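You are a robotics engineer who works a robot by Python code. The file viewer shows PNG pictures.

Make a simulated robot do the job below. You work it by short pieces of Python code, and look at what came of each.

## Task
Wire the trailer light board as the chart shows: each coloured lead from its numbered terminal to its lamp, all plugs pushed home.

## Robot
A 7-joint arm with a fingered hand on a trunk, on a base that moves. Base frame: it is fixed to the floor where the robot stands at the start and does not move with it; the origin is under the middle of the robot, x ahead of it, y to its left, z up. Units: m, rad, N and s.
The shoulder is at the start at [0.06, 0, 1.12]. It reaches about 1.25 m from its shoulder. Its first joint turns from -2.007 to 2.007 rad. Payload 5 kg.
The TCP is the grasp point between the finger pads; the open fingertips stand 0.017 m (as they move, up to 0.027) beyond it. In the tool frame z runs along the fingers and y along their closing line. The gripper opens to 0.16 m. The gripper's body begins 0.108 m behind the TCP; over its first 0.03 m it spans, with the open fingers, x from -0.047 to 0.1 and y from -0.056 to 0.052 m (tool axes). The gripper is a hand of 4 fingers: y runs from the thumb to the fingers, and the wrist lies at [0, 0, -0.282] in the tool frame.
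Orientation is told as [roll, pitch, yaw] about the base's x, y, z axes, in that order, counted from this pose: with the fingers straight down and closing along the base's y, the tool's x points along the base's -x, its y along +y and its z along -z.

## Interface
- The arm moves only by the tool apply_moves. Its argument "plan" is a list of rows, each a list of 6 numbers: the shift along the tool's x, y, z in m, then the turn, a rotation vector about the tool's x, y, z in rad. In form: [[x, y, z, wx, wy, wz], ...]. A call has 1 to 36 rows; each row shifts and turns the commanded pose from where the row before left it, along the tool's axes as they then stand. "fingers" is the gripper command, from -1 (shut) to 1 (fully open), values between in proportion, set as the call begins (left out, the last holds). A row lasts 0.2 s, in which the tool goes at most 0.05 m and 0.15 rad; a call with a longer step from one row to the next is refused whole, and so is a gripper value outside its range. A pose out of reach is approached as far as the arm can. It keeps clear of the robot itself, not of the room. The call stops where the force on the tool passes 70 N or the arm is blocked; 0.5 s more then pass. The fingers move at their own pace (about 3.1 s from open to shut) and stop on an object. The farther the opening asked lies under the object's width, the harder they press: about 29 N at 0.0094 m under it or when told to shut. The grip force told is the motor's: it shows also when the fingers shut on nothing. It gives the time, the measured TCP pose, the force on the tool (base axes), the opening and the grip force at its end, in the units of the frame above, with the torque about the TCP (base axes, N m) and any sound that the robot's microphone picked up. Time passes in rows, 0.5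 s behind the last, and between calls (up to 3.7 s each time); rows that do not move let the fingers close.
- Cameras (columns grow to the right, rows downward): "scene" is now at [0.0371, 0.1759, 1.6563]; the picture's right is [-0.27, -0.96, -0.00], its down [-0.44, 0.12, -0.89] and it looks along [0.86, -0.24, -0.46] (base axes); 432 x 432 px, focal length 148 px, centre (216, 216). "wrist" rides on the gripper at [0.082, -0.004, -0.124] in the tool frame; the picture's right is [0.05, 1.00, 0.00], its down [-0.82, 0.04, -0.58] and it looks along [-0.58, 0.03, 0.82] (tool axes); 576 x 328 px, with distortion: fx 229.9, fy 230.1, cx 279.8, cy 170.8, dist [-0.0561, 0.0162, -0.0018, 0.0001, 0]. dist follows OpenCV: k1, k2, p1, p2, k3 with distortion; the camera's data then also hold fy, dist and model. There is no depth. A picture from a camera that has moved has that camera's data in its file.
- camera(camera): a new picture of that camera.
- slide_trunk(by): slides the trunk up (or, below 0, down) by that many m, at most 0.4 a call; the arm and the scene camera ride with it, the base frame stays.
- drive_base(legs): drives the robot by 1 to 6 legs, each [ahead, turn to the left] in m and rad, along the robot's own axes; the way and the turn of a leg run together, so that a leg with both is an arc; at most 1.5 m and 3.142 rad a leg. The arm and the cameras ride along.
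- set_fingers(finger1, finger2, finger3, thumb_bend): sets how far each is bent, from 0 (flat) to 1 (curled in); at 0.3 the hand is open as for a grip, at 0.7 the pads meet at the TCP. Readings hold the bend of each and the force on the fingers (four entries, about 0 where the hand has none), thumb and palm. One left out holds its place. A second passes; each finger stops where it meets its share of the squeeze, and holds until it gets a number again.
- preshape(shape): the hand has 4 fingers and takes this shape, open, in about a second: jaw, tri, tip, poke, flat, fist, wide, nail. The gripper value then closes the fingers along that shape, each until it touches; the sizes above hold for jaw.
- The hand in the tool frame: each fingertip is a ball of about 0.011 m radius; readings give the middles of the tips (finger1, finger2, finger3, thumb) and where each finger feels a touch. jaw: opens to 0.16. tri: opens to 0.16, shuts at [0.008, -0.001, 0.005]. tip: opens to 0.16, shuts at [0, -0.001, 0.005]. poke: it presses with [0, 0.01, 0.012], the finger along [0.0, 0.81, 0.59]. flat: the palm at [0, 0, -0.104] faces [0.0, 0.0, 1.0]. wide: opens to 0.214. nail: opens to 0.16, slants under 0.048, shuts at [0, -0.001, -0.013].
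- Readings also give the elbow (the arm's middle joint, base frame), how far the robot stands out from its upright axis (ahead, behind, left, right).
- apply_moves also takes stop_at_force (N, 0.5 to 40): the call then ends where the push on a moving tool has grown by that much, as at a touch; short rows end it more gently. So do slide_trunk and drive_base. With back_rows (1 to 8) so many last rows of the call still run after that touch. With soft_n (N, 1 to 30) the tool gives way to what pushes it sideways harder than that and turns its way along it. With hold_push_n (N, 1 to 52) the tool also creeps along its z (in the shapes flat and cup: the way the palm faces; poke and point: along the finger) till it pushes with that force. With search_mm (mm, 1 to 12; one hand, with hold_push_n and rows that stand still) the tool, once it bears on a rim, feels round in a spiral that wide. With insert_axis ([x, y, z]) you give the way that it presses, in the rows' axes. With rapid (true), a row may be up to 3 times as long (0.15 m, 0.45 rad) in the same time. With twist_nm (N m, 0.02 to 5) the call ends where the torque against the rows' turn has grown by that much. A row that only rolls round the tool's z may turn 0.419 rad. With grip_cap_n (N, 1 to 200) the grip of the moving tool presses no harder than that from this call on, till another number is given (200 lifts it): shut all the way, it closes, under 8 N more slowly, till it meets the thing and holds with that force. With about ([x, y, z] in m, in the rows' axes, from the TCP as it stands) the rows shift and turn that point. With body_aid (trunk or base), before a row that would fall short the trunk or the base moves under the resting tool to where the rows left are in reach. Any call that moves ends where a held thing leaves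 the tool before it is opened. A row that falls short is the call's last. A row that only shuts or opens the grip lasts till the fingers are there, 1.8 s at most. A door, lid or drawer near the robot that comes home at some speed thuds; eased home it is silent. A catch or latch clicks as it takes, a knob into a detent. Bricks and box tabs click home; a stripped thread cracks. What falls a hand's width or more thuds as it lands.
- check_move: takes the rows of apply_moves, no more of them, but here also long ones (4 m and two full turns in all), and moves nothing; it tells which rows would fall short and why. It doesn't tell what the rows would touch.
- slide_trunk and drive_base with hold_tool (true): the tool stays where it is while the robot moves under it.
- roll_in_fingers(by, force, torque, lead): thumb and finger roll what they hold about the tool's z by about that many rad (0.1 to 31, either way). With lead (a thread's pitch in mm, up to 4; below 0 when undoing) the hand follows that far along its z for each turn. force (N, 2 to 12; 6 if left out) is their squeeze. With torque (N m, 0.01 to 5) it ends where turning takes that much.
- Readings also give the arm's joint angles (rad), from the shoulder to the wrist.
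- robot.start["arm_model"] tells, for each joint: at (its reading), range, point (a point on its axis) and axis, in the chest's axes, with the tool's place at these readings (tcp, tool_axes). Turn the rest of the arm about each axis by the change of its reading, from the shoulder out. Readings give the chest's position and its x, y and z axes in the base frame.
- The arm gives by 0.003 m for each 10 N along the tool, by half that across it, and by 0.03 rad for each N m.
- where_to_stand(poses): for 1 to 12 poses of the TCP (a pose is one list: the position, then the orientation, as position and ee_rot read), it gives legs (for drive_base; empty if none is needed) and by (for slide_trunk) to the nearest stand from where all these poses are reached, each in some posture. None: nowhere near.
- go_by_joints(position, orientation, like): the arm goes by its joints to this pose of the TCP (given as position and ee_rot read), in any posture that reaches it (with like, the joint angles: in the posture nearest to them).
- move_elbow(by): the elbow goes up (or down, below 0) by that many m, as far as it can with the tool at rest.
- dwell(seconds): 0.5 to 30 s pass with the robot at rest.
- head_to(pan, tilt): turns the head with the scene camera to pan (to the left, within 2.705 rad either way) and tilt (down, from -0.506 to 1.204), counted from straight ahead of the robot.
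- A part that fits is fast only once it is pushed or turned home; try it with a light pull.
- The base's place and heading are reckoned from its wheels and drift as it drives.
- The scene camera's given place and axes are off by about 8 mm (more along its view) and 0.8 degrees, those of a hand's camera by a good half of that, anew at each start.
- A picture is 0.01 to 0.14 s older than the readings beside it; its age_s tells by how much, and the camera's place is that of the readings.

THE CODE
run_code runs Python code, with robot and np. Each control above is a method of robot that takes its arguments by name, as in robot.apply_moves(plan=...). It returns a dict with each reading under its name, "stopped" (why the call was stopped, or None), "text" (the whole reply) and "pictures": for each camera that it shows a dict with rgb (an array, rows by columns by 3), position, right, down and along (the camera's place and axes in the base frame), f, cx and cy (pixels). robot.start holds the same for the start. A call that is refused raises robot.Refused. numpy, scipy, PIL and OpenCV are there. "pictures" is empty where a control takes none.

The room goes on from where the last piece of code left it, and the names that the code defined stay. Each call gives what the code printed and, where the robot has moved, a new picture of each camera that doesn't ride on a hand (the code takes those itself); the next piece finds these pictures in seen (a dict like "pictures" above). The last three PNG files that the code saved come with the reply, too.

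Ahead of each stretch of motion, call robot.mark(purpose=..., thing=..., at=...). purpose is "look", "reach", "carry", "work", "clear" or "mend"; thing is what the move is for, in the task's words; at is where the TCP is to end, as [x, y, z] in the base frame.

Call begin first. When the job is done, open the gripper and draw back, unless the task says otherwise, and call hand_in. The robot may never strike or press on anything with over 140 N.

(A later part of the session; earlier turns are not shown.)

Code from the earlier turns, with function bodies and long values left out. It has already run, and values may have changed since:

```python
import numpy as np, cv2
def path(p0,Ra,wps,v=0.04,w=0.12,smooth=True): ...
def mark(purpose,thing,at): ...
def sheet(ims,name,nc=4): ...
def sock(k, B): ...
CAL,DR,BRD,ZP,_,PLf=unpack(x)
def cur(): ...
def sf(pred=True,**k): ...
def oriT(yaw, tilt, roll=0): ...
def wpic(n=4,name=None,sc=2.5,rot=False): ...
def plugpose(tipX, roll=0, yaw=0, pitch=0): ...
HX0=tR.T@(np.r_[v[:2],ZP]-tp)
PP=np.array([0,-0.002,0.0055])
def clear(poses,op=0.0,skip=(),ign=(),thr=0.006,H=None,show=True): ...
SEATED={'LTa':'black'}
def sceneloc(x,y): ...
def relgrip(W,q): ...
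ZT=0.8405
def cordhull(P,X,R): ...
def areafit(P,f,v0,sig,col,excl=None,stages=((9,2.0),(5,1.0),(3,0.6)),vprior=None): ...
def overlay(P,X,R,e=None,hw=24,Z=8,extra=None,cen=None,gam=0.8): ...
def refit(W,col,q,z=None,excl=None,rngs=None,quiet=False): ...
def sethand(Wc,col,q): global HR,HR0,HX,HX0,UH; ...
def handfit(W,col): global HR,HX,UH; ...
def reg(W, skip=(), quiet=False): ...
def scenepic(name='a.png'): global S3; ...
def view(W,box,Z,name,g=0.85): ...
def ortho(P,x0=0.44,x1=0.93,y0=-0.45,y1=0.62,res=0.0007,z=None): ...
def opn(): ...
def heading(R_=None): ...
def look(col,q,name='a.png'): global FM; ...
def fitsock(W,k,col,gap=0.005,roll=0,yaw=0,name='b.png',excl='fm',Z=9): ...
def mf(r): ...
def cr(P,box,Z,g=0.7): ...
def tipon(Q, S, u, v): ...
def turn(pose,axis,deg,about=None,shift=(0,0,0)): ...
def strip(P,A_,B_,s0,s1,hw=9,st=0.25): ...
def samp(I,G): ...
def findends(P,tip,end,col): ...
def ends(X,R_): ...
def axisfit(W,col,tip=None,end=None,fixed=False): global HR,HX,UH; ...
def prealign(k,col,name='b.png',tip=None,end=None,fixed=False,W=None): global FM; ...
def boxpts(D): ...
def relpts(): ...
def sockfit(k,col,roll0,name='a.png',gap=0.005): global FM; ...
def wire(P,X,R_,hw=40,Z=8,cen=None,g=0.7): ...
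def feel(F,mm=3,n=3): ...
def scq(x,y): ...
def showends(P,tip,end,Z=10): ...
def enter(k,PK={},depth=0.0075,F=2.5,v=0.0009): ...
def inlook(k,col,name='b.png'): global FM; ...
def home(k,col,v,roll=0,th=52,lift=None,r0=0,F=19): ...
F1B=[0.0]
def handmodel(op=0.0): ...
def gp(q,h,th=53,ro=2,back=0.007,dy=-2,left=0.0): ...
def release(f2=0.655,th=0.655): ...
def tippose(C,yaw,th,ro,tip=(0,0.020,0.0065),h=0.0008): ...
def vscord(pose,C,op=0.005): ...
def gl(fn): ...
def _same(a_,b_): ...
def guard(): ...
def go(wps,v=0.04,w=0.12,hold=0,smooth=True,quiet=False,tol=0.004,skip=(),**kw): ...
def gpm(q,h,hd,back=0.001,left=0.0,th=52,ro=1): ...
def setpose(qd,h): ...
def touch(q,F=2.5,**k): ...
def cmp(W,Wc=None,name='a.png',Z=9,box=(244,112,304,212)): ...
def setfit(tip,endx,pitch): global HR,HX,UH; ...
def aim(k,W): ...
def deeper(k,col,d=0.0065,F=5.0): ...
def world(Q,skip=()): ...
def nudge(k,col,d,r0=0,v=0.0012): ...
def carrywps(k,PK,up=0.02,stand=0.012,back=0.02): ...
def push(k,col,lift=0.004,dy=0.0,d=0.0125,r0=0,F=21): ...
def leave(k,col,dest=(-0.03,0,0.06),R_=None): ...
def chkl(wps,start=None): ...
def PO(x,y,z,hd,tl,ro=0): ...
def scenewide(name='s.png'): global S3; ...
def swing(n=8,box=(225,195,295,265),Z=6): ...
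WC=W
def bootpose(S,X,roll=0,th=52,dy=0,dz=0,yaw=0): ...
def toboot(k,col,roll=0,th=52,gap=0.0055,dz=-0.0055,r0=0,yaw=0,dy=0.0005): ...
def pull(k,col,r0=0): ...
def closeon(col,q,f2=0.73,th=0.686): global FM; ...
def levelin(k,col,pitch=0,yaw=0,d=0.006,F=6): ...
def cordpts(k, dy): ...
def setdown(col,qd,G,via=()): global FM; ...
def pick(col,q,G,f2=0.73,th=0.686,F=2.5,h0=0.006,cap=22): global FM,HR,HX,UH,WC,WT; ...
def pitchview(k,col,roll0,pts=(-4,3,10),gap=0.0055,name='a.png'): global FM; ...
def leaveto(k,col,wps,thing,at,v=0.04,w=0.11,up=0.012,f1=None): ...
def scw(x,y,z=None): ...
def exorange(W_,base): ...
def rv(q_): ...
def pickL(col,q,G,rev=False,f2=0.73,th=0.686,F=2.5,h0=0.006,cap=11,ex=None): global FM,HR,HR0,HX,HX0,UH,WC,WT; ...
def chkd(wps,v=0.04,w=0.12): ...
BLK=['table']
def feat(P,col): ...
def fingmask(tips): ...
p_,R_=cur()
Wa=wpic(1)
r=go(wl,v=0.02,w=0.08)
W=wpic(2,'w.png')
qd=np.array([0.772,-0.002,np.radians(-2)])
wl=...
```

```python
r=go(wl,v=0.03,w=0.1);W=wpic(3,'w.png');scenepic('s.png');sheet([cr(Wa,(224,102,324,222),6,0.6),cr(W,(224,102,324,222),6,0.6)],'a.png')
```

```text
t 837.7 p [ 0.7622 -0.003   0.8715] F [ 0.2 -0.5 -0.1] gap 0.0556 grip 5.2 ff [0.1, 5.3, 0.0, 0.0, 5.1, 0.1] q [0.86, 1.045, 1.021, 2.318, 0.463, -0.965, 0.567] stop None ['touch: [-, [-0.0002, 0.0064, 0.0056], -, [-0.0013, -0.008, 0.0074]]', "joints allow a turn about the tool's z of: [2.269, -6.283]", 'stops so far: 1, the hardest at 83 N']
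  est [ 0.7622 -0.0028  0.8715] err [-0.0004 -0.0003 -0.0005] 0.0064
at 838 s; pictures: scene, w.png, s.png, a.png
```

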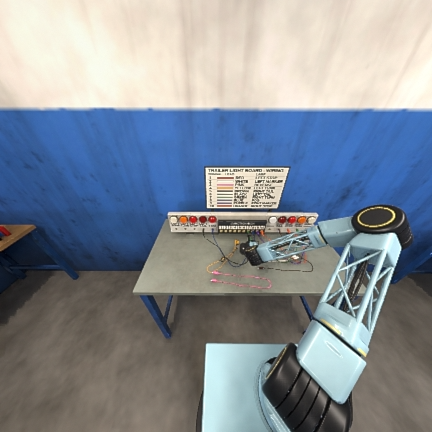

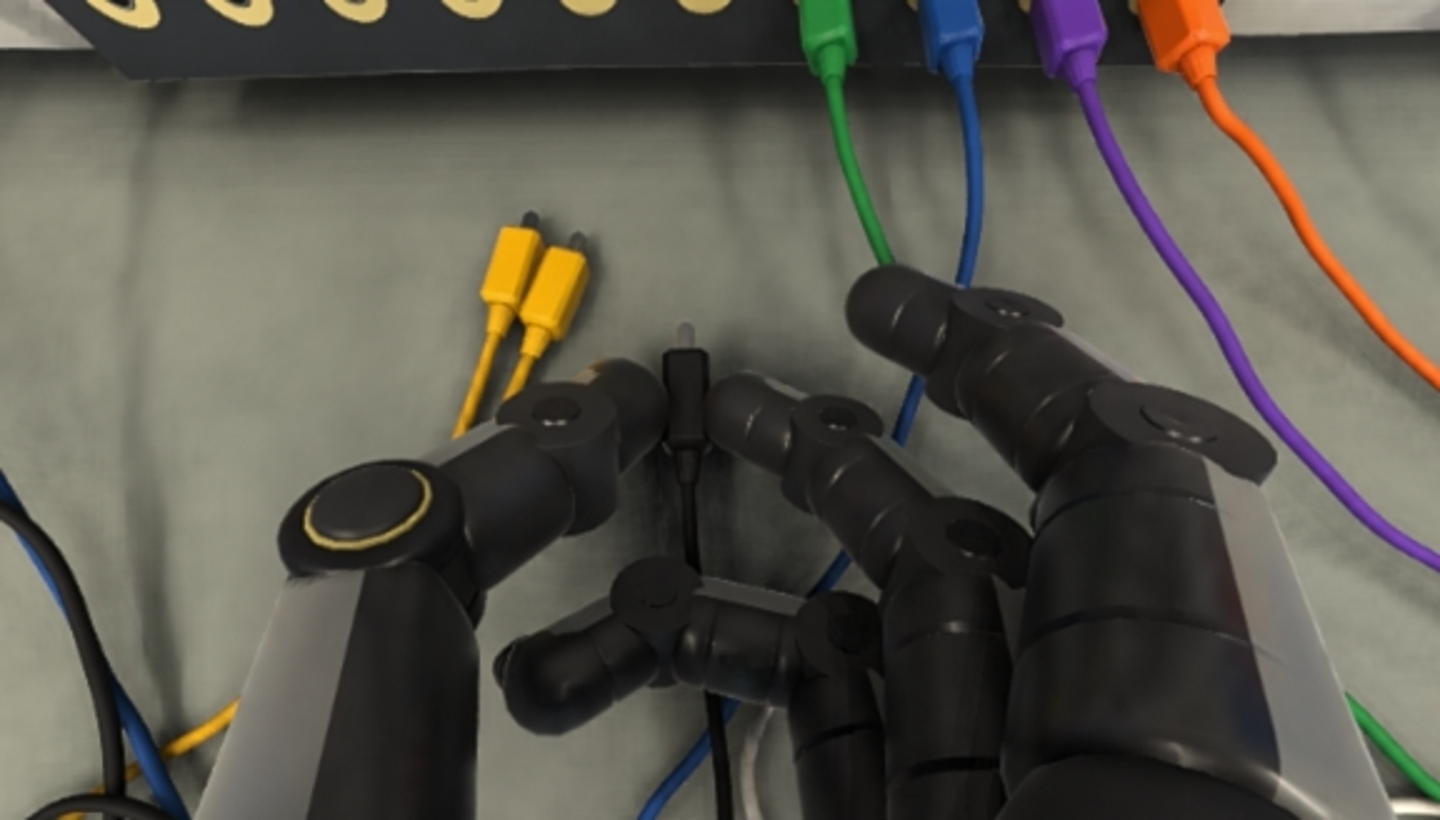

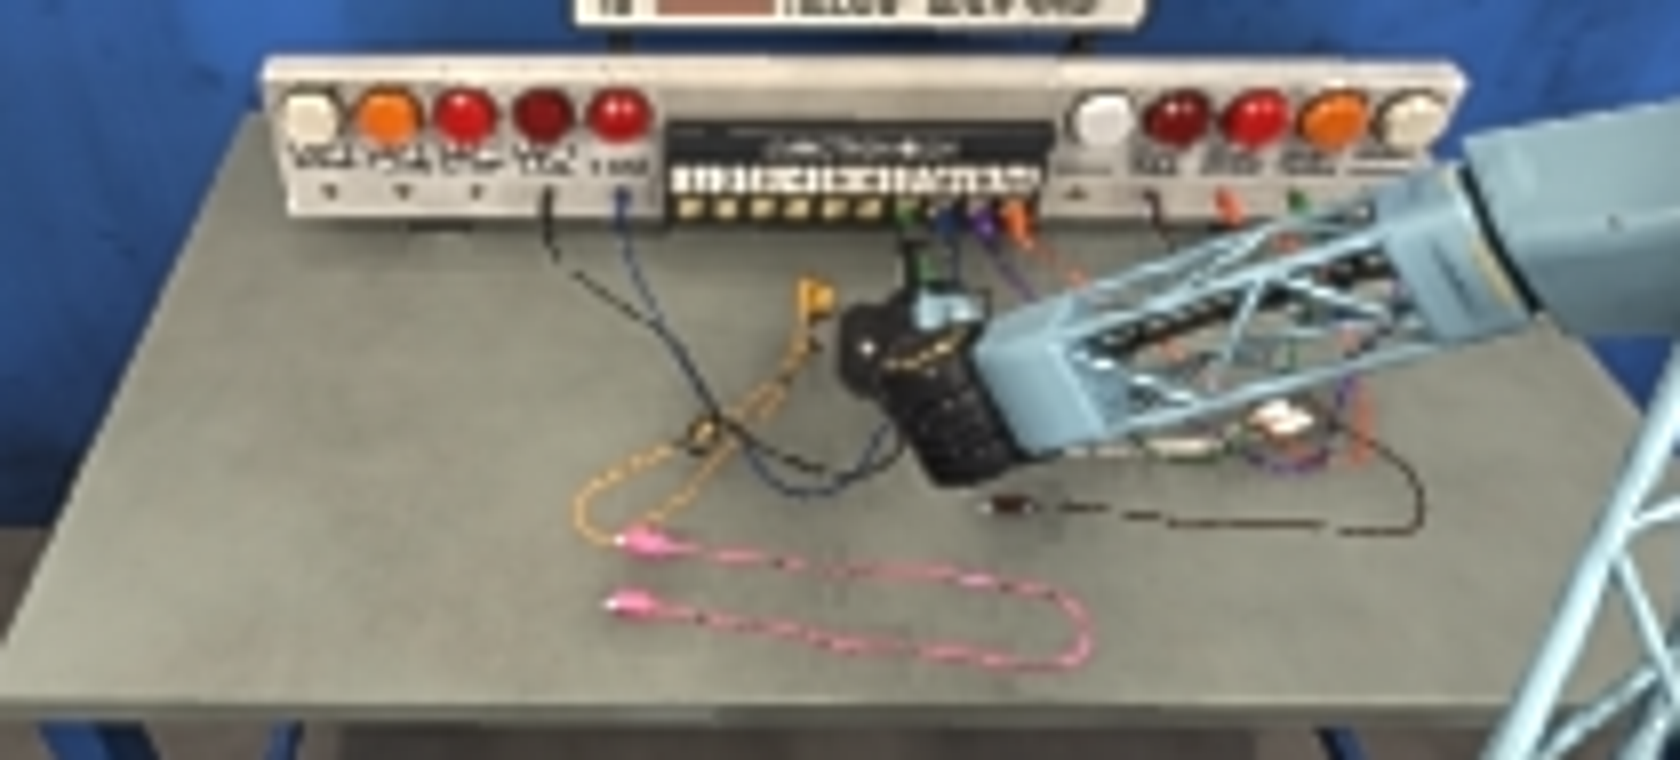

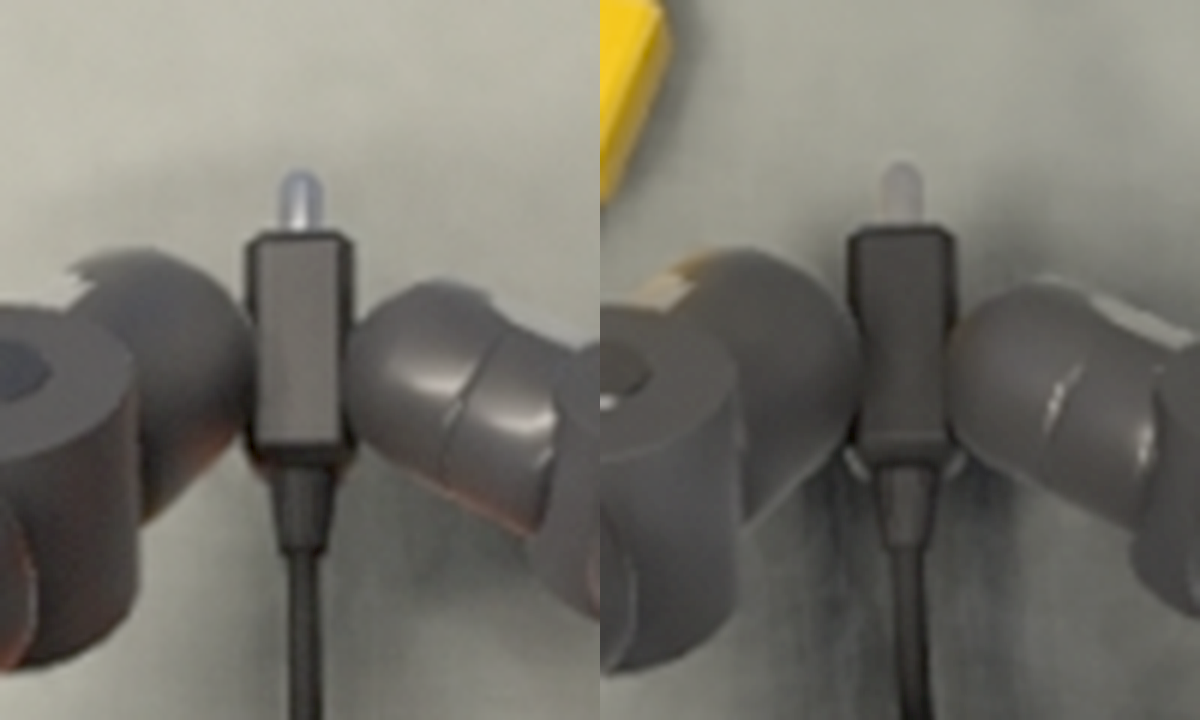

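```python
qd=np.array([0.757,0.008,np.radians(-1)])
go([setpose(qd,0.003)],v=0.008,quiet=True)
r=go([setpose(qd,-0.004)],v=0.001,smooth=False,stop_at_force=2,quiet=True,grip_cap_n=22);print('down',bool(r['stopped']),round((cur()[0]+cur()[1]@PP)[2]-ZT,4))
r=release(0.652,0.652);F1B[0]=0;print(r['bend']);FM=fingmask(r['fingertips']);W=wpic(4,'w.png');q,im=refit(W,'black',qd,excl=FM);relgrip(W,q);sheet([im],'a.png')
```

```text
down True 0.0137
[0.29, 0.65, 1.0, 0.65]
black [0.7571 0.0111] 14.9 rms 0.41 dil -0.39
pinch: ahead, left, above table mm [-4.   1.1 12.2] hand yaw -16.4
at 843 s; pictures: scene, w.png, a.png
```

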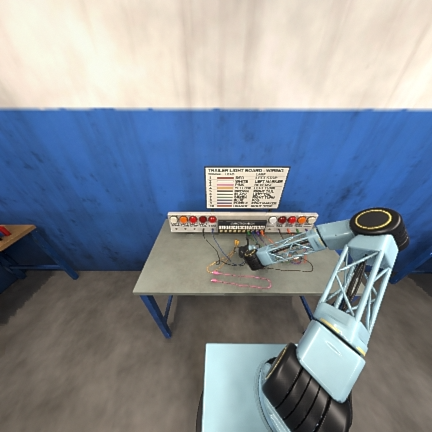

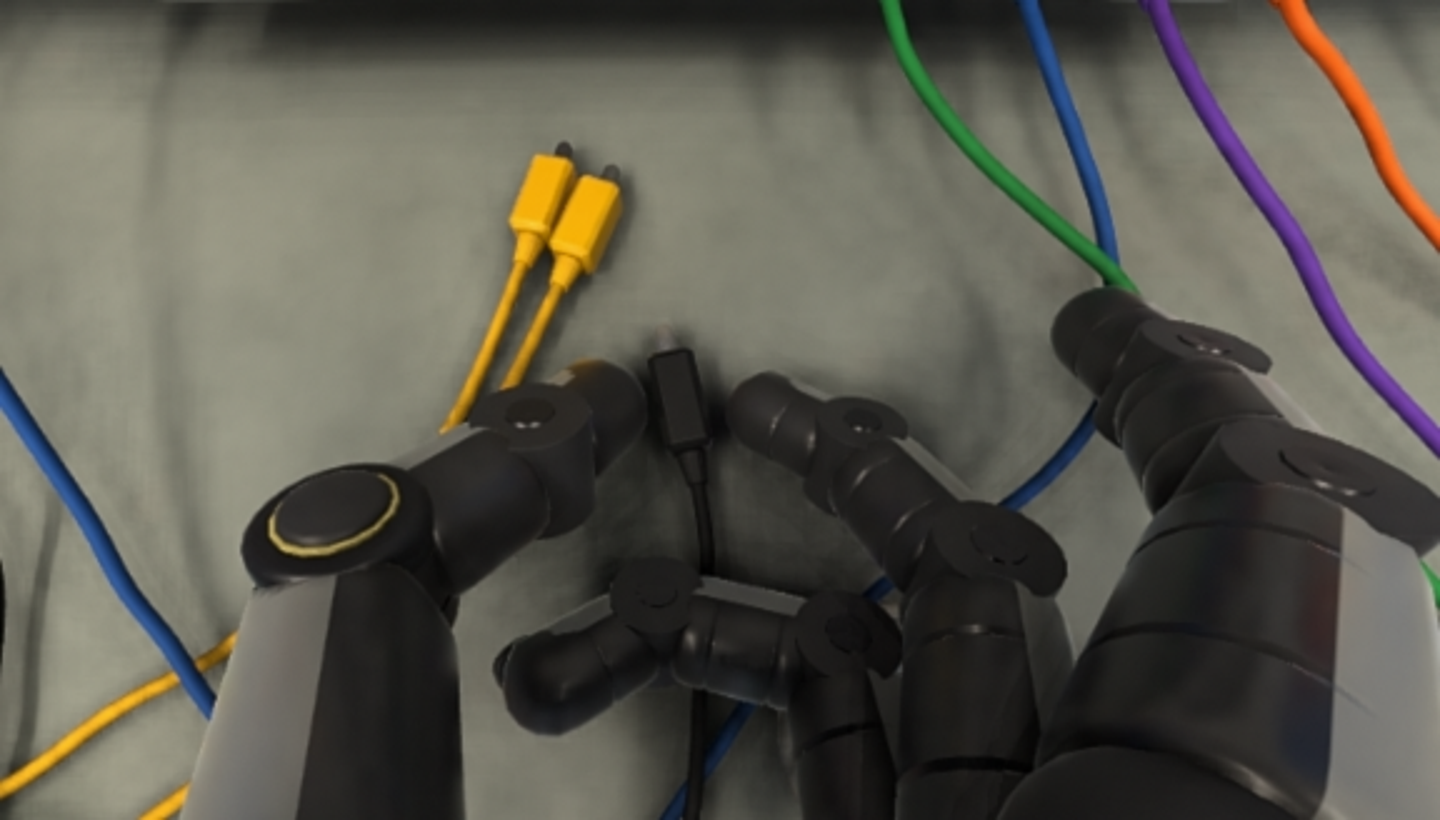

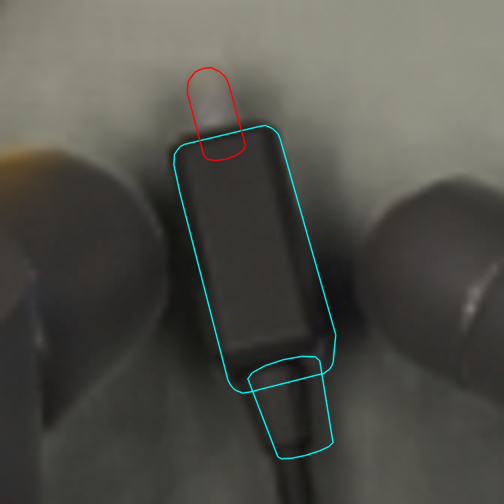

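```python
q=np.array([q[0],q[1]+0.0004,np.radians(12.5)]);G=dict(th=53.5,ro=2,dy=-7,back=0.007)
mark('reach','black lead plug',gp(q,0,**G)[0])
r=go([gp(q,0.008,**G)],v=0.003,w=0.03,quiet=True,hold=1);print(r['bend'])
if r['bend'][0]<0.03:q,r=pick('black',q,G,h0=0.004)
```

```text
[0.05, 0.65, 1.0, 0.65]
at 845 s; pictures: scene
```

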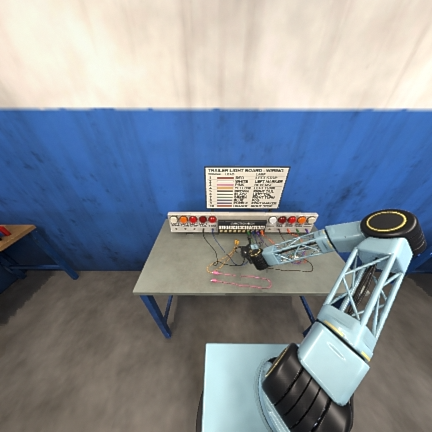

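```python
q,r=pick('black',q,G,h0=0.004);print(r['bend']);cmp(WC,name='b.png')
```

```text
black [0.7584 0.0086] 6.6 rms 0.45 dil 0.59
pinch: ahead, left, above table mm [-6.4  2.1 18.5] hand yaw -1.2
touch 13.6 [0.1, 1.7, 0.0, 0.0, 0.0, 0.1] [-0.  -0.8  2.5]
touch2 13.8 [0.1, 2.9, 0.0, 0.0, 0.0, 0.0] [-0.7 -0.5  3.9]
t 850.3 p [0.7458 0.0054 0.858 ] F [1.  1.  1.4] gap 0.1306 grip 7.4 ff [0.0, 6.7, 0.1, 0.1, 8.3, 0.0] q [0.867, 1.077, 0.998, 2.353, 0.374, -0.984, 0.585] stop None ['mean force: [-0.29, -0.42, 2.86]', 'touch: [-, [0.0, 0.0078, 0.0048], -, [-0.0013, -0.0066, 0.0069]]', 'stops so far: 1, the hardest at 83 N']
   [[0.0305, 0.1253, -0.0169], [0.0002, 0.0165, 0.0062], [-0.0295, -0.0262, -0.0535], [0.0006, -0.0149, 0.0043]] [0.01, 0.68, 1.0, 0.69]
pinch: ahead, left, above table mm [-7.   3.3 12.1] hand yaw -2.4
black [0.7582 0.0055] 2.3 rms 0.41 dil -0.15
ends [276.4 125.5] [278.1 186.9] len 61.52 slide,side [ 2.2 -0.2] yaw,pitch [ 0.7 -4.7]
[0.01, 0.68, 1.0, 0.69]
at 851 s; pictures: scene, a.png, b.png
```

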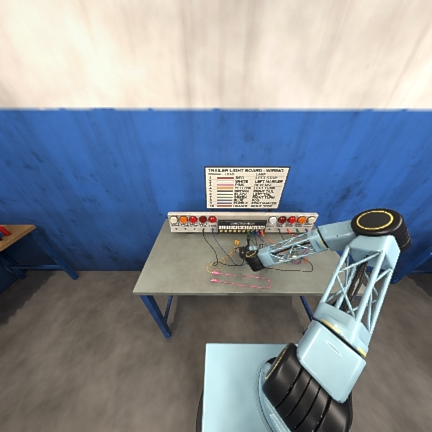

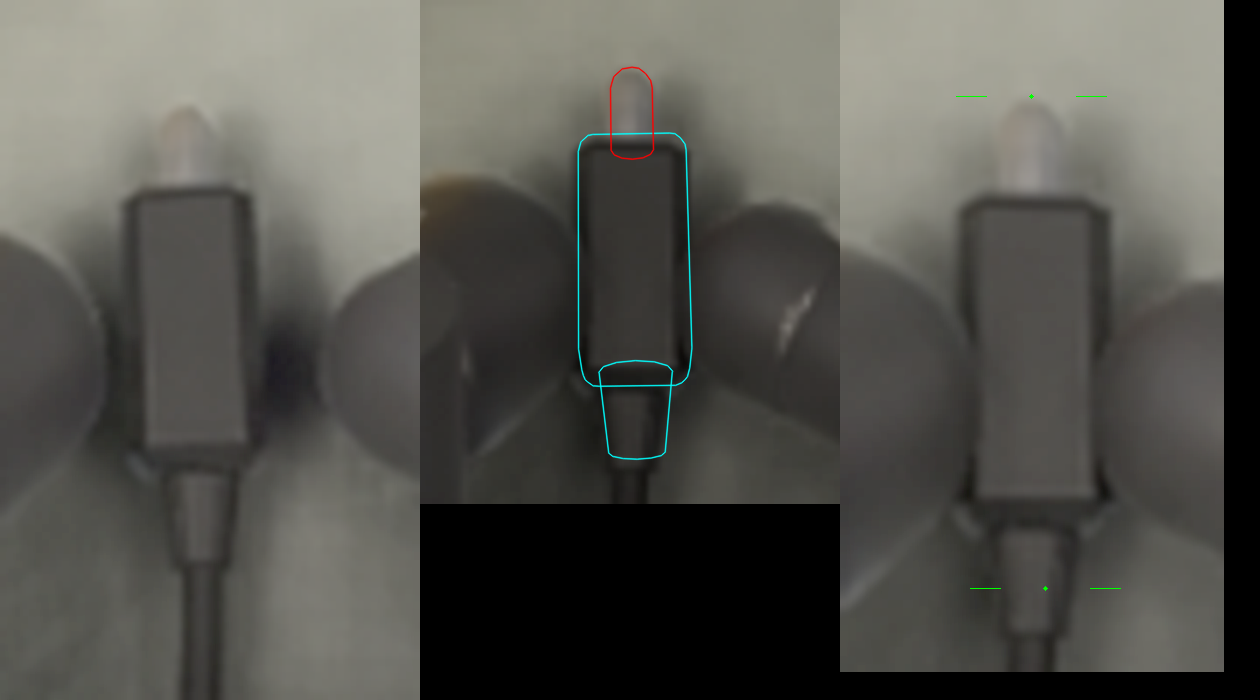

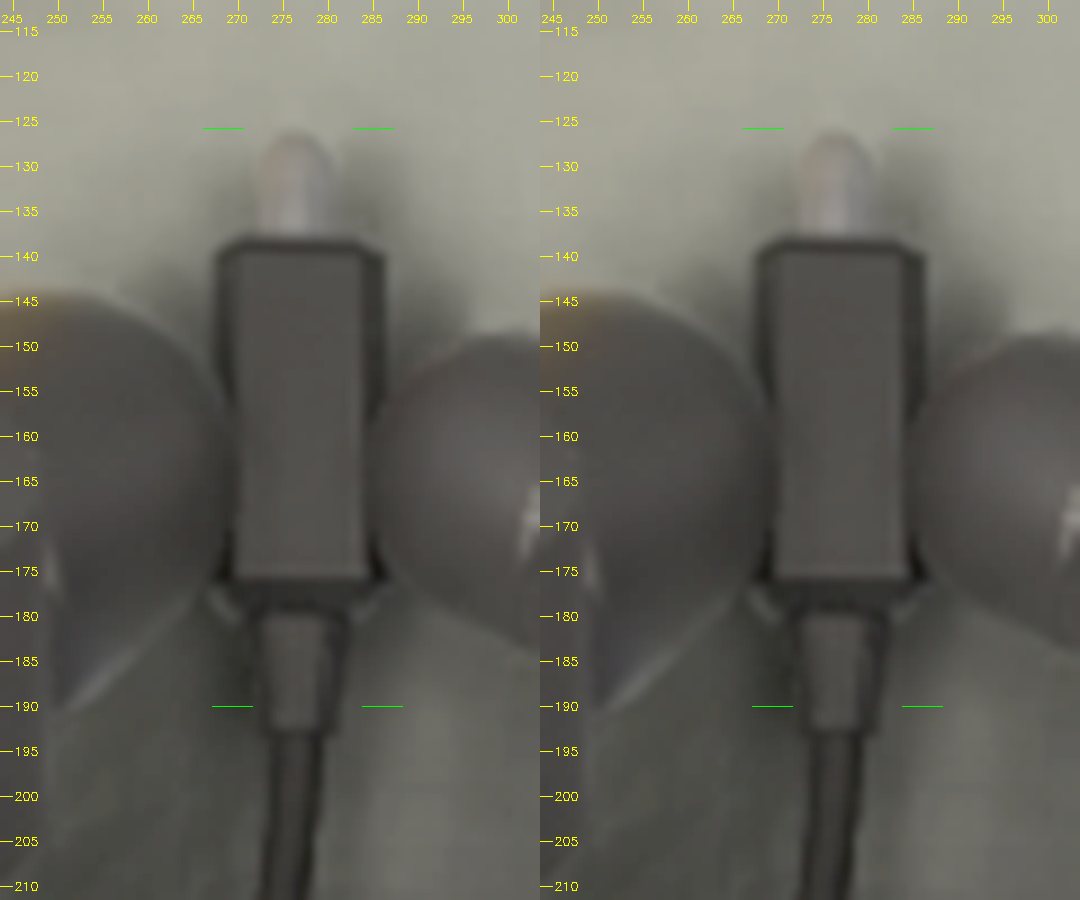

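```python
k='6';col='black';PK=dict(roll=-16,pitch=1)
HX0=HX0+cur()[1].T@np.array([0,0,0.0007]);setfit(np.array([276.3,126.0]),276.6,6.5)
wp_=carrywps(k,PK,0.022,stand=0.014,back=0.012);mark('carry','black lead plug to terminal 6',wp_[-1][0]);clear(path(*cur(),wp_,0.012,0.07),0.0,thr=0.012)
r=go(wp_,v=0.012,w=0.07);FM=fingmask(r['fingertips']);W=wpic(6,'w.png');aim(k,W);cmp(W)
```

```text
slide,side [-2.7  0.5] yaw -0.6 (array([276.3, 126. ]), array([276.6   , 193.3841]))
clearance mm {'f2/table': (4.6, 0), 'f2/plugs': (6.8, 12), 'f3/table': (8.5, 0), 'th/table': (3.7, 0)}
t 853.6 p [ 0.841  -0.0045  0.9033] F [ 0.9 -0.2 -0.4] gap 0.1304 grip 7.2 ff [0.0, 6.9, 0.1, 0.0, 6.9, 0.1] q [0.625, 0.902, 0.904, 2.098, 0.806, -0.915, 0.271] stop None ['touch: [-, [-0.0002, 0.0092, 0.0057], -, [0.0003, -0.004, 0.0053]]', "joints allow a turn about the tool's z of: [3.316, -6.283]", 'stops so far: 1, the hardest at 83 N']
  est [ 0.841  -0.0052  0.9031] err [ 0.0003  0.0014 -0.0002] 0.0062
reg ['2', '3', '4', '5', '6'] res 0.06 shift mm [ 0.3 -0.9  0.7]
tip-socket mm [-13.2  -0.3  -0.2] yaw,pitch [-0.1  1.5] tilt 50.5
at 854 s; pictures: scene, w.png, a.png
```

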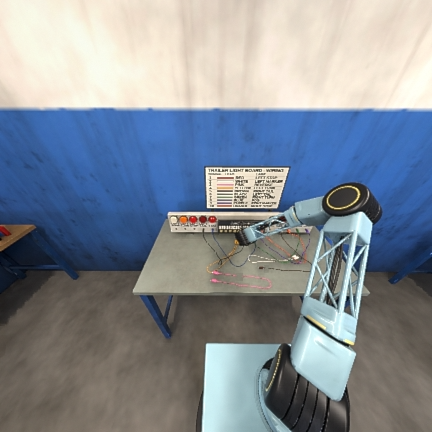

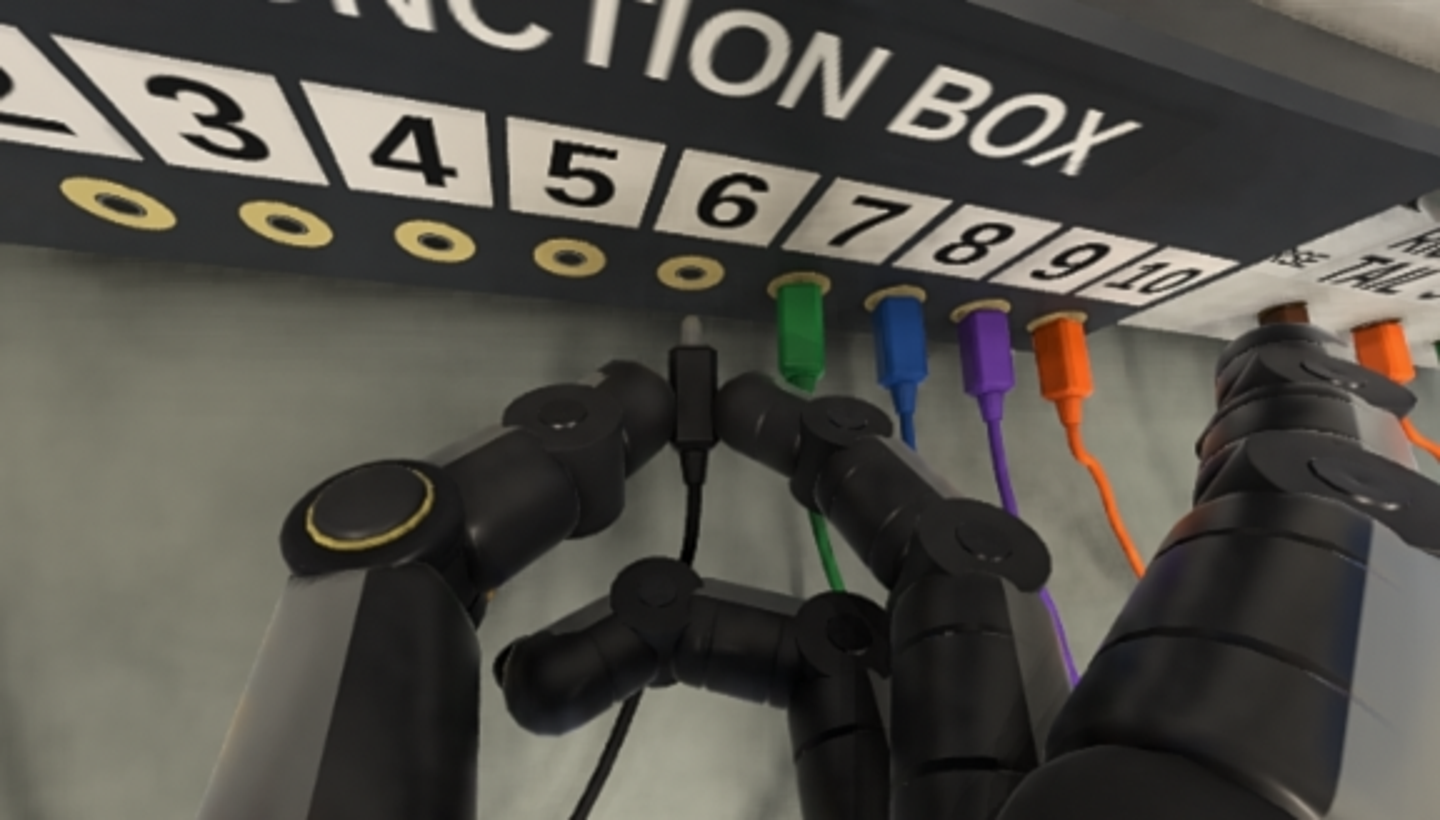

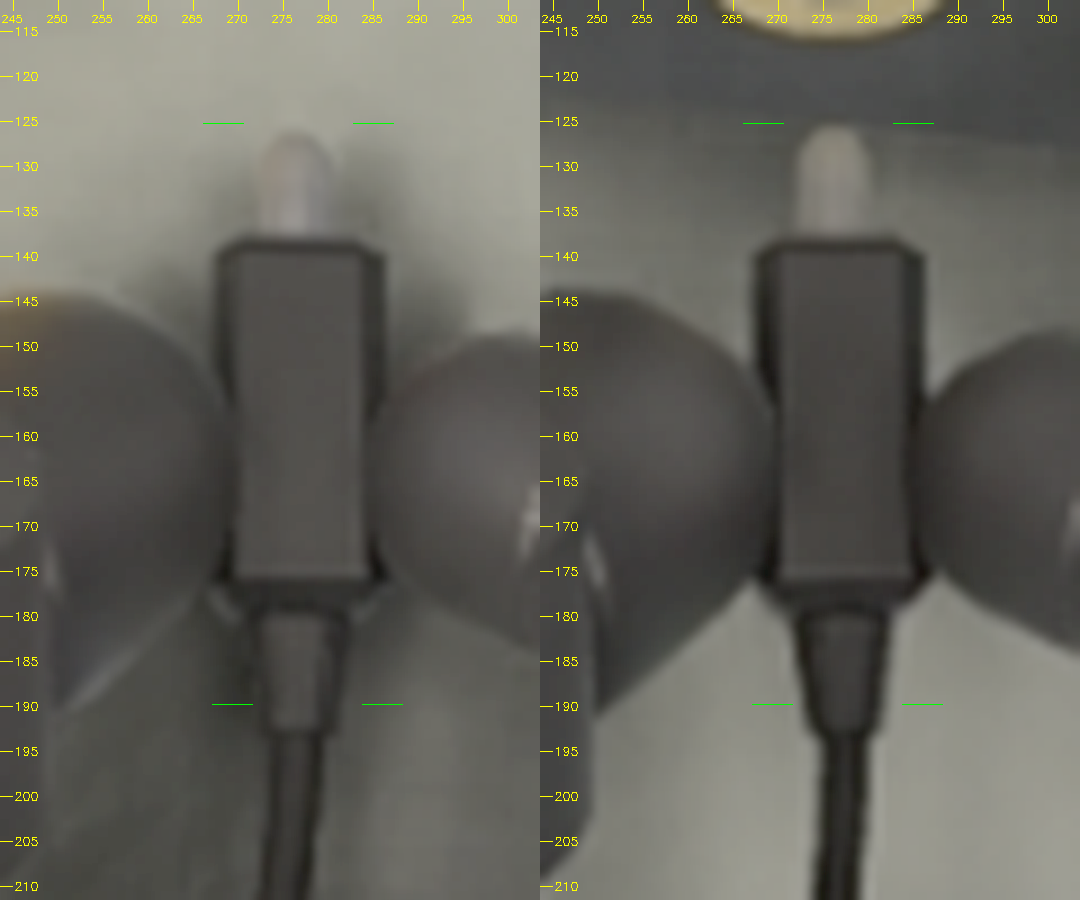

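```python
BLK[0]='lum'
setfit(np.array([276.2,125.4]),277.3,7.2);aim(k,W)
mark('work','black lead plug into terminal 6',plugpose(sock(k,BRD),**PK)[0])
r=enter(k,PK,depth=0.0065,F=2.5);o_=inlook(k,col);cmp(o_[0])
```

```text
slide,side [-2.5  0.3] yaw 0.0 (array([276.2, 125.4]), array([277.3   , 192.9433]))
reg ['2', '3', '4', '5', '6'] res 0.06 shift mm [ 0.3 -0.9  0.7]
tip-socket mm [-12.9  -0.1   0.1] yaw,pitch [0.7 2. ] tilt 50.5
stopped [ 0.3 -1.6 -0.2] [0.0, 11.6, 0.0, 0.0, 10.1, 0.0] tip [ 3.8 -0.5 -0.4] ['touch: [-, [0.0002, 0.0072, 0.0036], -, [-0.0006, -0.006, 0.0036]]']
6 gap 7.6 yaw -1.4 pitch 1.7 boot-socket [-44.2   1.   -1.3] rigid tip [ 5.  -1.  -0.3] boot moved px [-3.2  2.8] rings 4
at 857 s; pictures: scene, b.png, a.png
```

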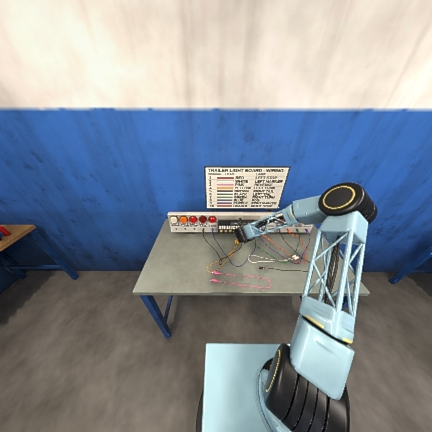

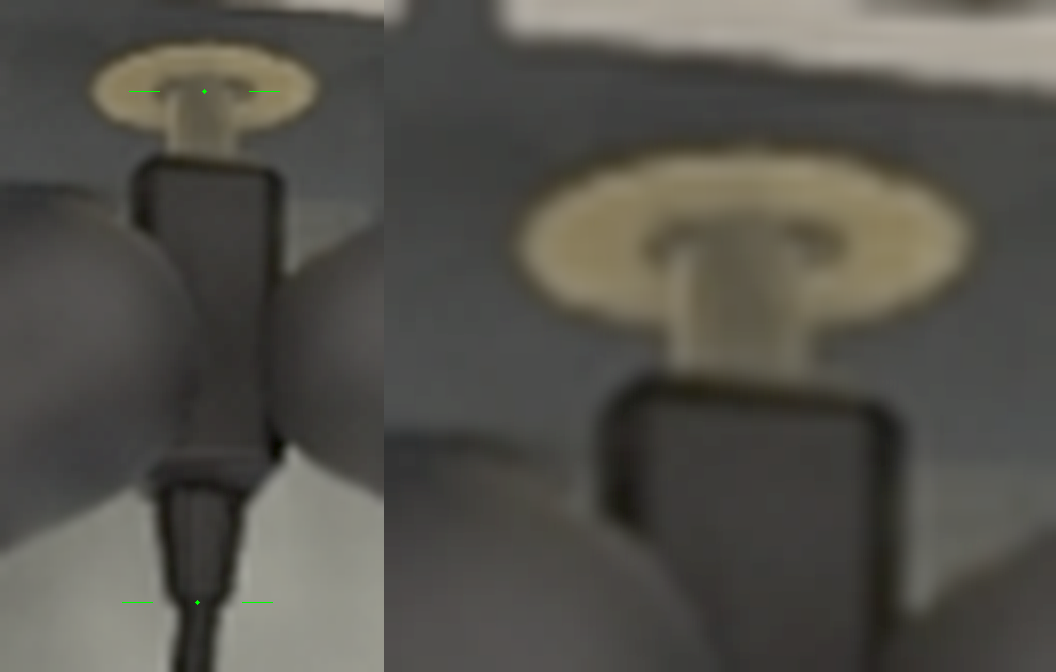

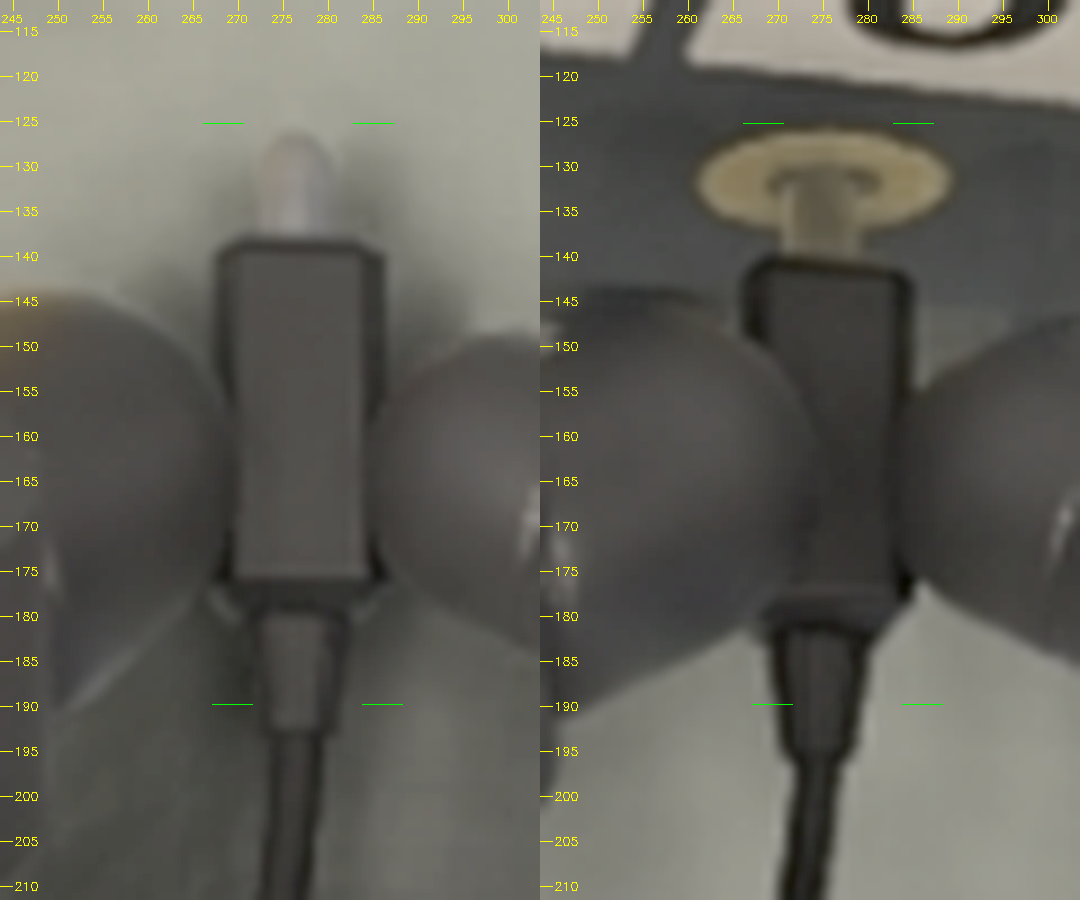

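```python
r,gap=levelin(k,col,0.8,0.8,0.0058,4.5)
```

```text
stopped [ 0.   0.  -0.7] [0.0, 11.6, 0.1, 0.0, 10.6, 0.0] ['touch: [-, [0.0003, 0.0081, 0.0038], -, [0.0001, -0.0058, 0.0042]]']
6 gap 6.2 yaw -0.1 pitch -0.0 boot-socket [-42.8  -0.    0. ] rigid tip [ 6.7 -1.2  0.1] boot moved px [-2.4  3.3] rings 4
at 860 s; pictures: scene, b.png
```

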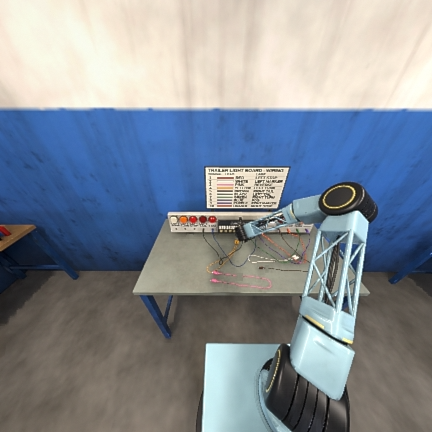

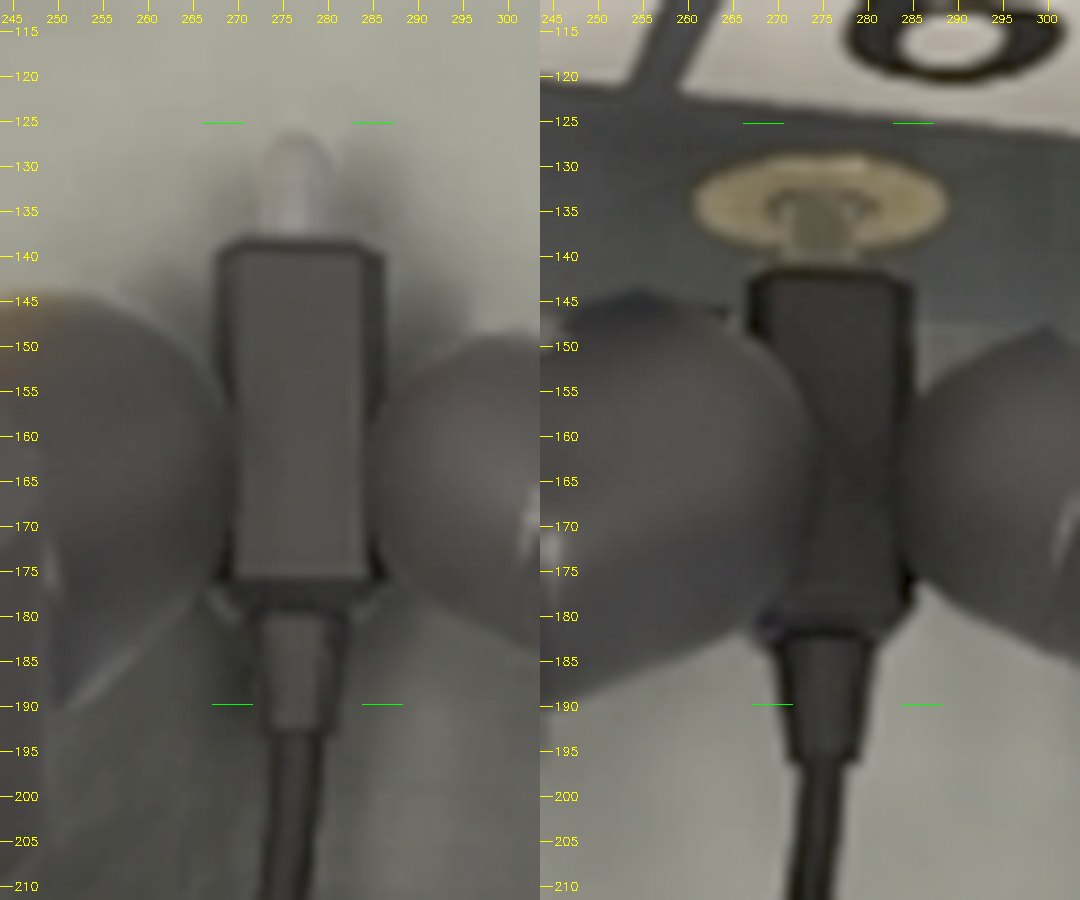

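```python
v=toboot(k,col,roll=-24,gap=0.006,dz=-0.0055,r0=-14,yaw=0)
```

```text
[-0.1  0.5  0.6] [0.0, 0.1, 0.1, 0.0, 0.1, 0.0] 0.652 0.66
6 gap 4.5 yaw,pitch,roll [ 6.8 32.1 17. ] side -2.0 rms 0.38 dil 1.04 PC-S [-39.7   0.9  -5.3] rings 4
at 866 s; pictures: scene, a.png
```

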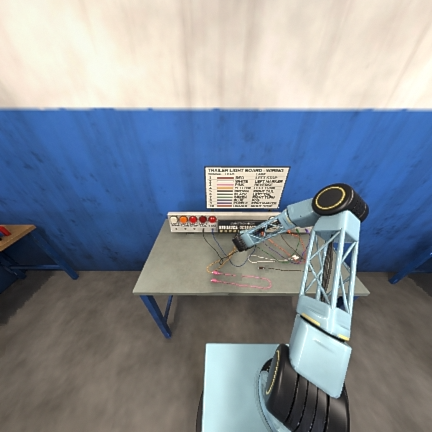

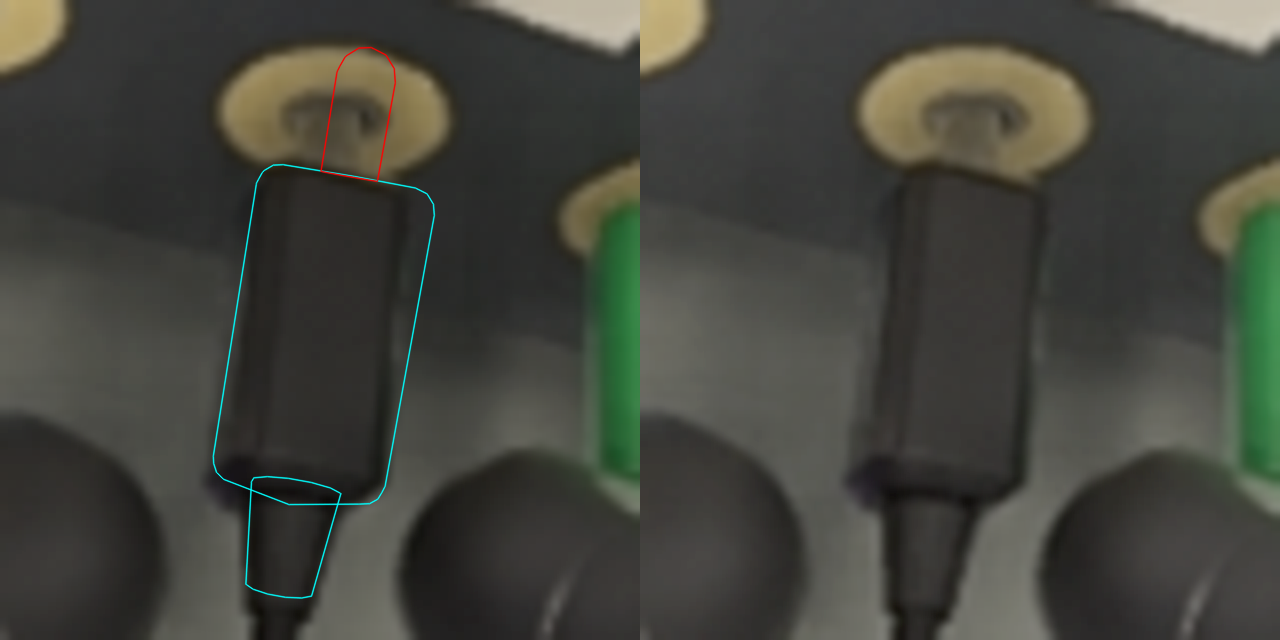

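```python
r=sf(finger2=0.745,thumb_bend=0.70)
r,v,snap=push(k,col,lift=0.004,dy=-0.0006,r0=-14,d=0.0135)
```

```text
t 867.5 p [ 0.8421 -0.0071  0.891 ] F [-0.7 -0.2  0.4] gap 0.1299 grip 8.9 ff [0.1, 7.8, 0.0, 0.1, 8.9, 0.1] q [0.557, 0.922, 0.826, 2.114, 0.686, -1.019, 0.244] stop None ['mean force: [-0.51, -0.61, 0.12]', 'touch: [-, [0.0051, 0.0048, 0.0111], -, [0.0039, -0.0071, 0.0104]]', 'stops so far: 1, the hardest at 83 N']
   [[0.0305, 0.1253, -0.0169], [-0.0005, 0.0081, 0.0031], [-0.0295, -0.0262, -0.0535], [0.0002, -0.015, 0.0059]] [0.01, 0.71, 1.0, 0.36]
SNAP [-19.   -1.5  -1. ] [0.0, 13.3, 0.0, 0.0, 14.7, 0.0] False ['touch: [-, [0.0047, 0.007, 0.0107], -, [0.0034, -0.0066, 0.011]]', 'heard: snap']
6 gap 1.3 yaw,pitch,roll [ -2.1   1.6 -18. ] side 0.2 rms 0.3 dil 0.72 PC-S [-34.    1.2  -2.6] rings 4
at 870 s; pictures: scene, a.png
```

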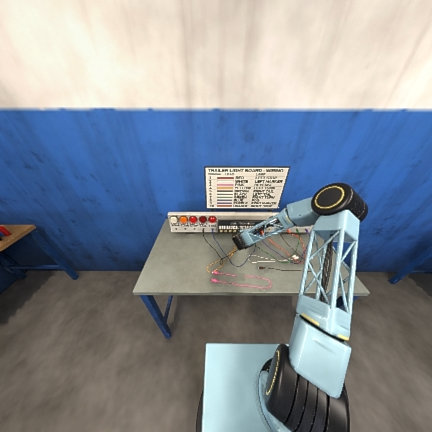

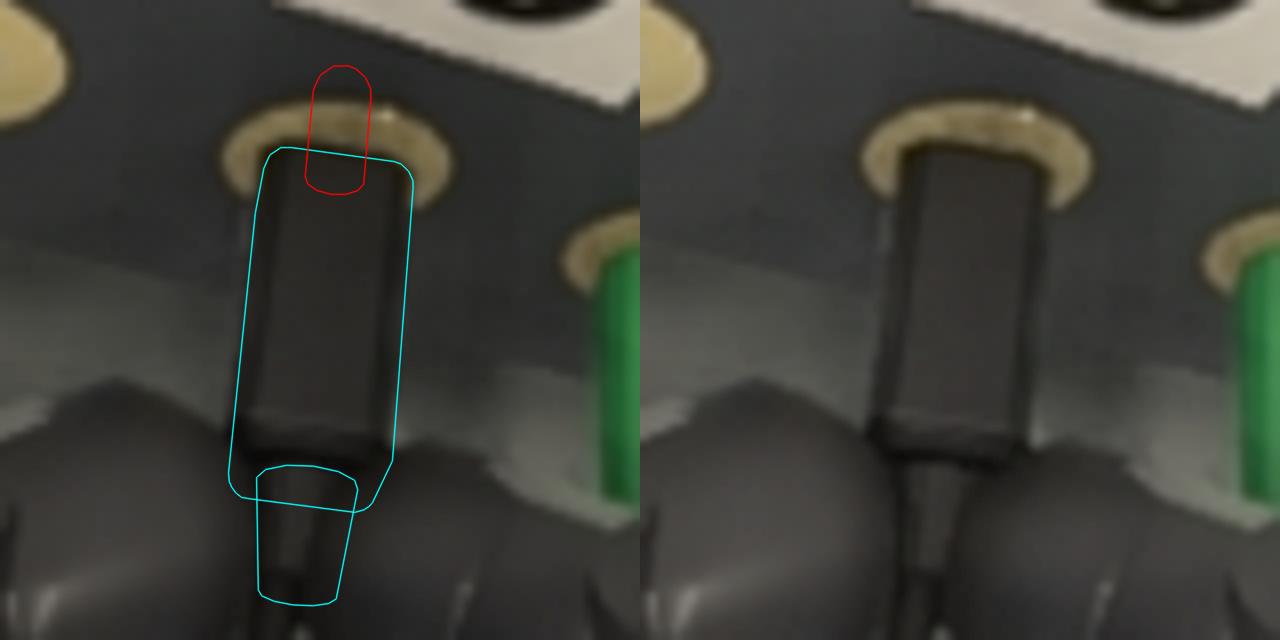

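```python
SEATED[k]=col
r,v=pull(k,col,-18);BLK[0]='table'
```

```text
pull [ 2.4  0.3 -0.7] [0.1, 3.3, 0.0, 0.0, 6.5, 0.1] []
6 gap -0.1 yaw,pitch,roll [  3.5  15.4 -17.3] side 0.1 rms 0.31 dil 0.63 PC-S [-35.8   0.6  -1.7] rings 4
at 872 s; pictures: scene, a.png
```

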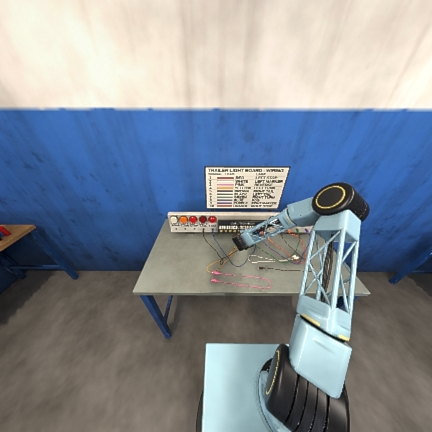

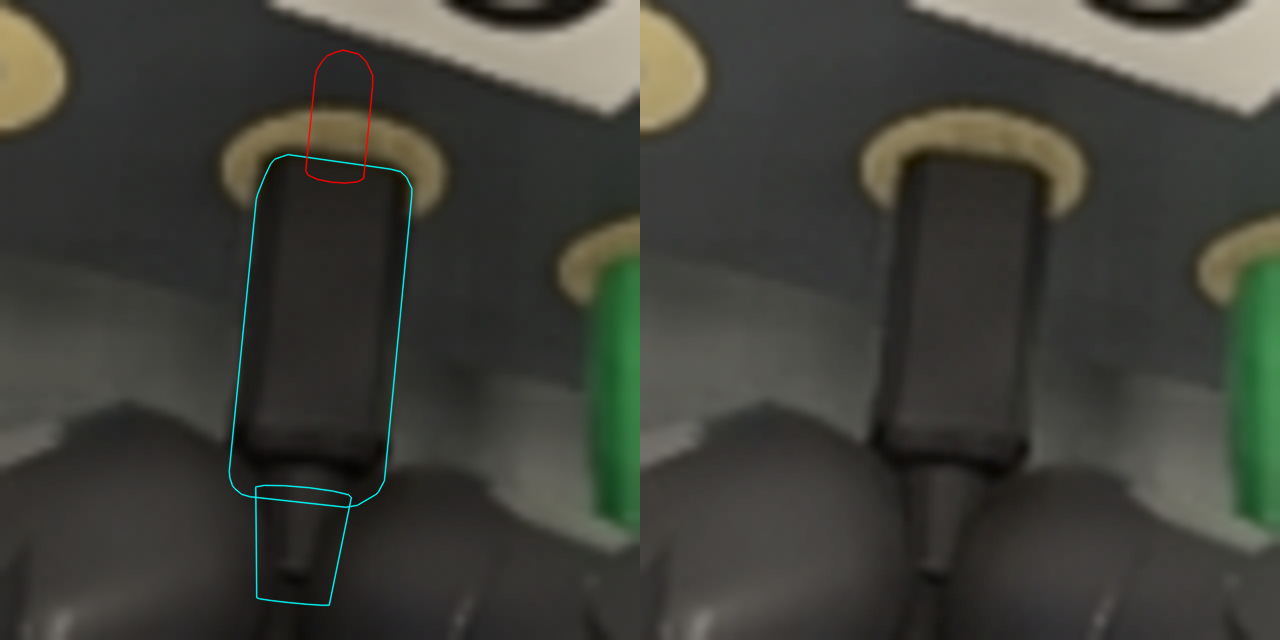

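```python
def f2pose(C,yaw,th,ro,z):
    R_=oriT(yaw,th,ro);return np.array([C[0],C[1],z])-R_@np.array([0,0.0205,0.0063]),R_
hv=f2pose([0.815,0.075],-12,60,1,ZT+0.07)
wl=[PO(0.805,0.04,0.935,-6,56,-10),hv]
clear([hv],0.005,thr=0.03);print(vscord(hv,cordpts('6',0.02)))
r=leaveto(k,col,wl,'yellow lead plug',hv[0],v=0.025,w=0.09);W=wpic(4,'w.png');print(r['bend'],r['fingertips'])
```

```text
clearance mm {}
{'f1': 60.6, 'f2': 63.5, 'f3': 78.2}
t 875.7 p [0.8117 0.0969 0.9114] F [-0.2 -0.5  0. ] gap 0.14 grip 0.0 ff [0.0, 0.0, 0.1, 0.1, 0.0, 0.1] q [0.52, 1.014, 0.997, 2.187, 0.651, -1.243, 0.71] stop None ["joints allow a turn about the tool's z of: [2.443, -6.283]", 'stops so far: 1, the hardest at 83 N']
  est [0.8128 0.0967 0.9126] err [-0.0023  0.0007 -0.0026] 0.005
[0.01, 0.65, 1.0, 0.66] [[0.0305, 0.1253, -0.0169], [0.0006, 0.021, 0.0058], [-0.0295, -0.0262, -0.0535], [0.0, -0.0242, 0.0059]]
at 876 s; pictures: scene, w.png
```

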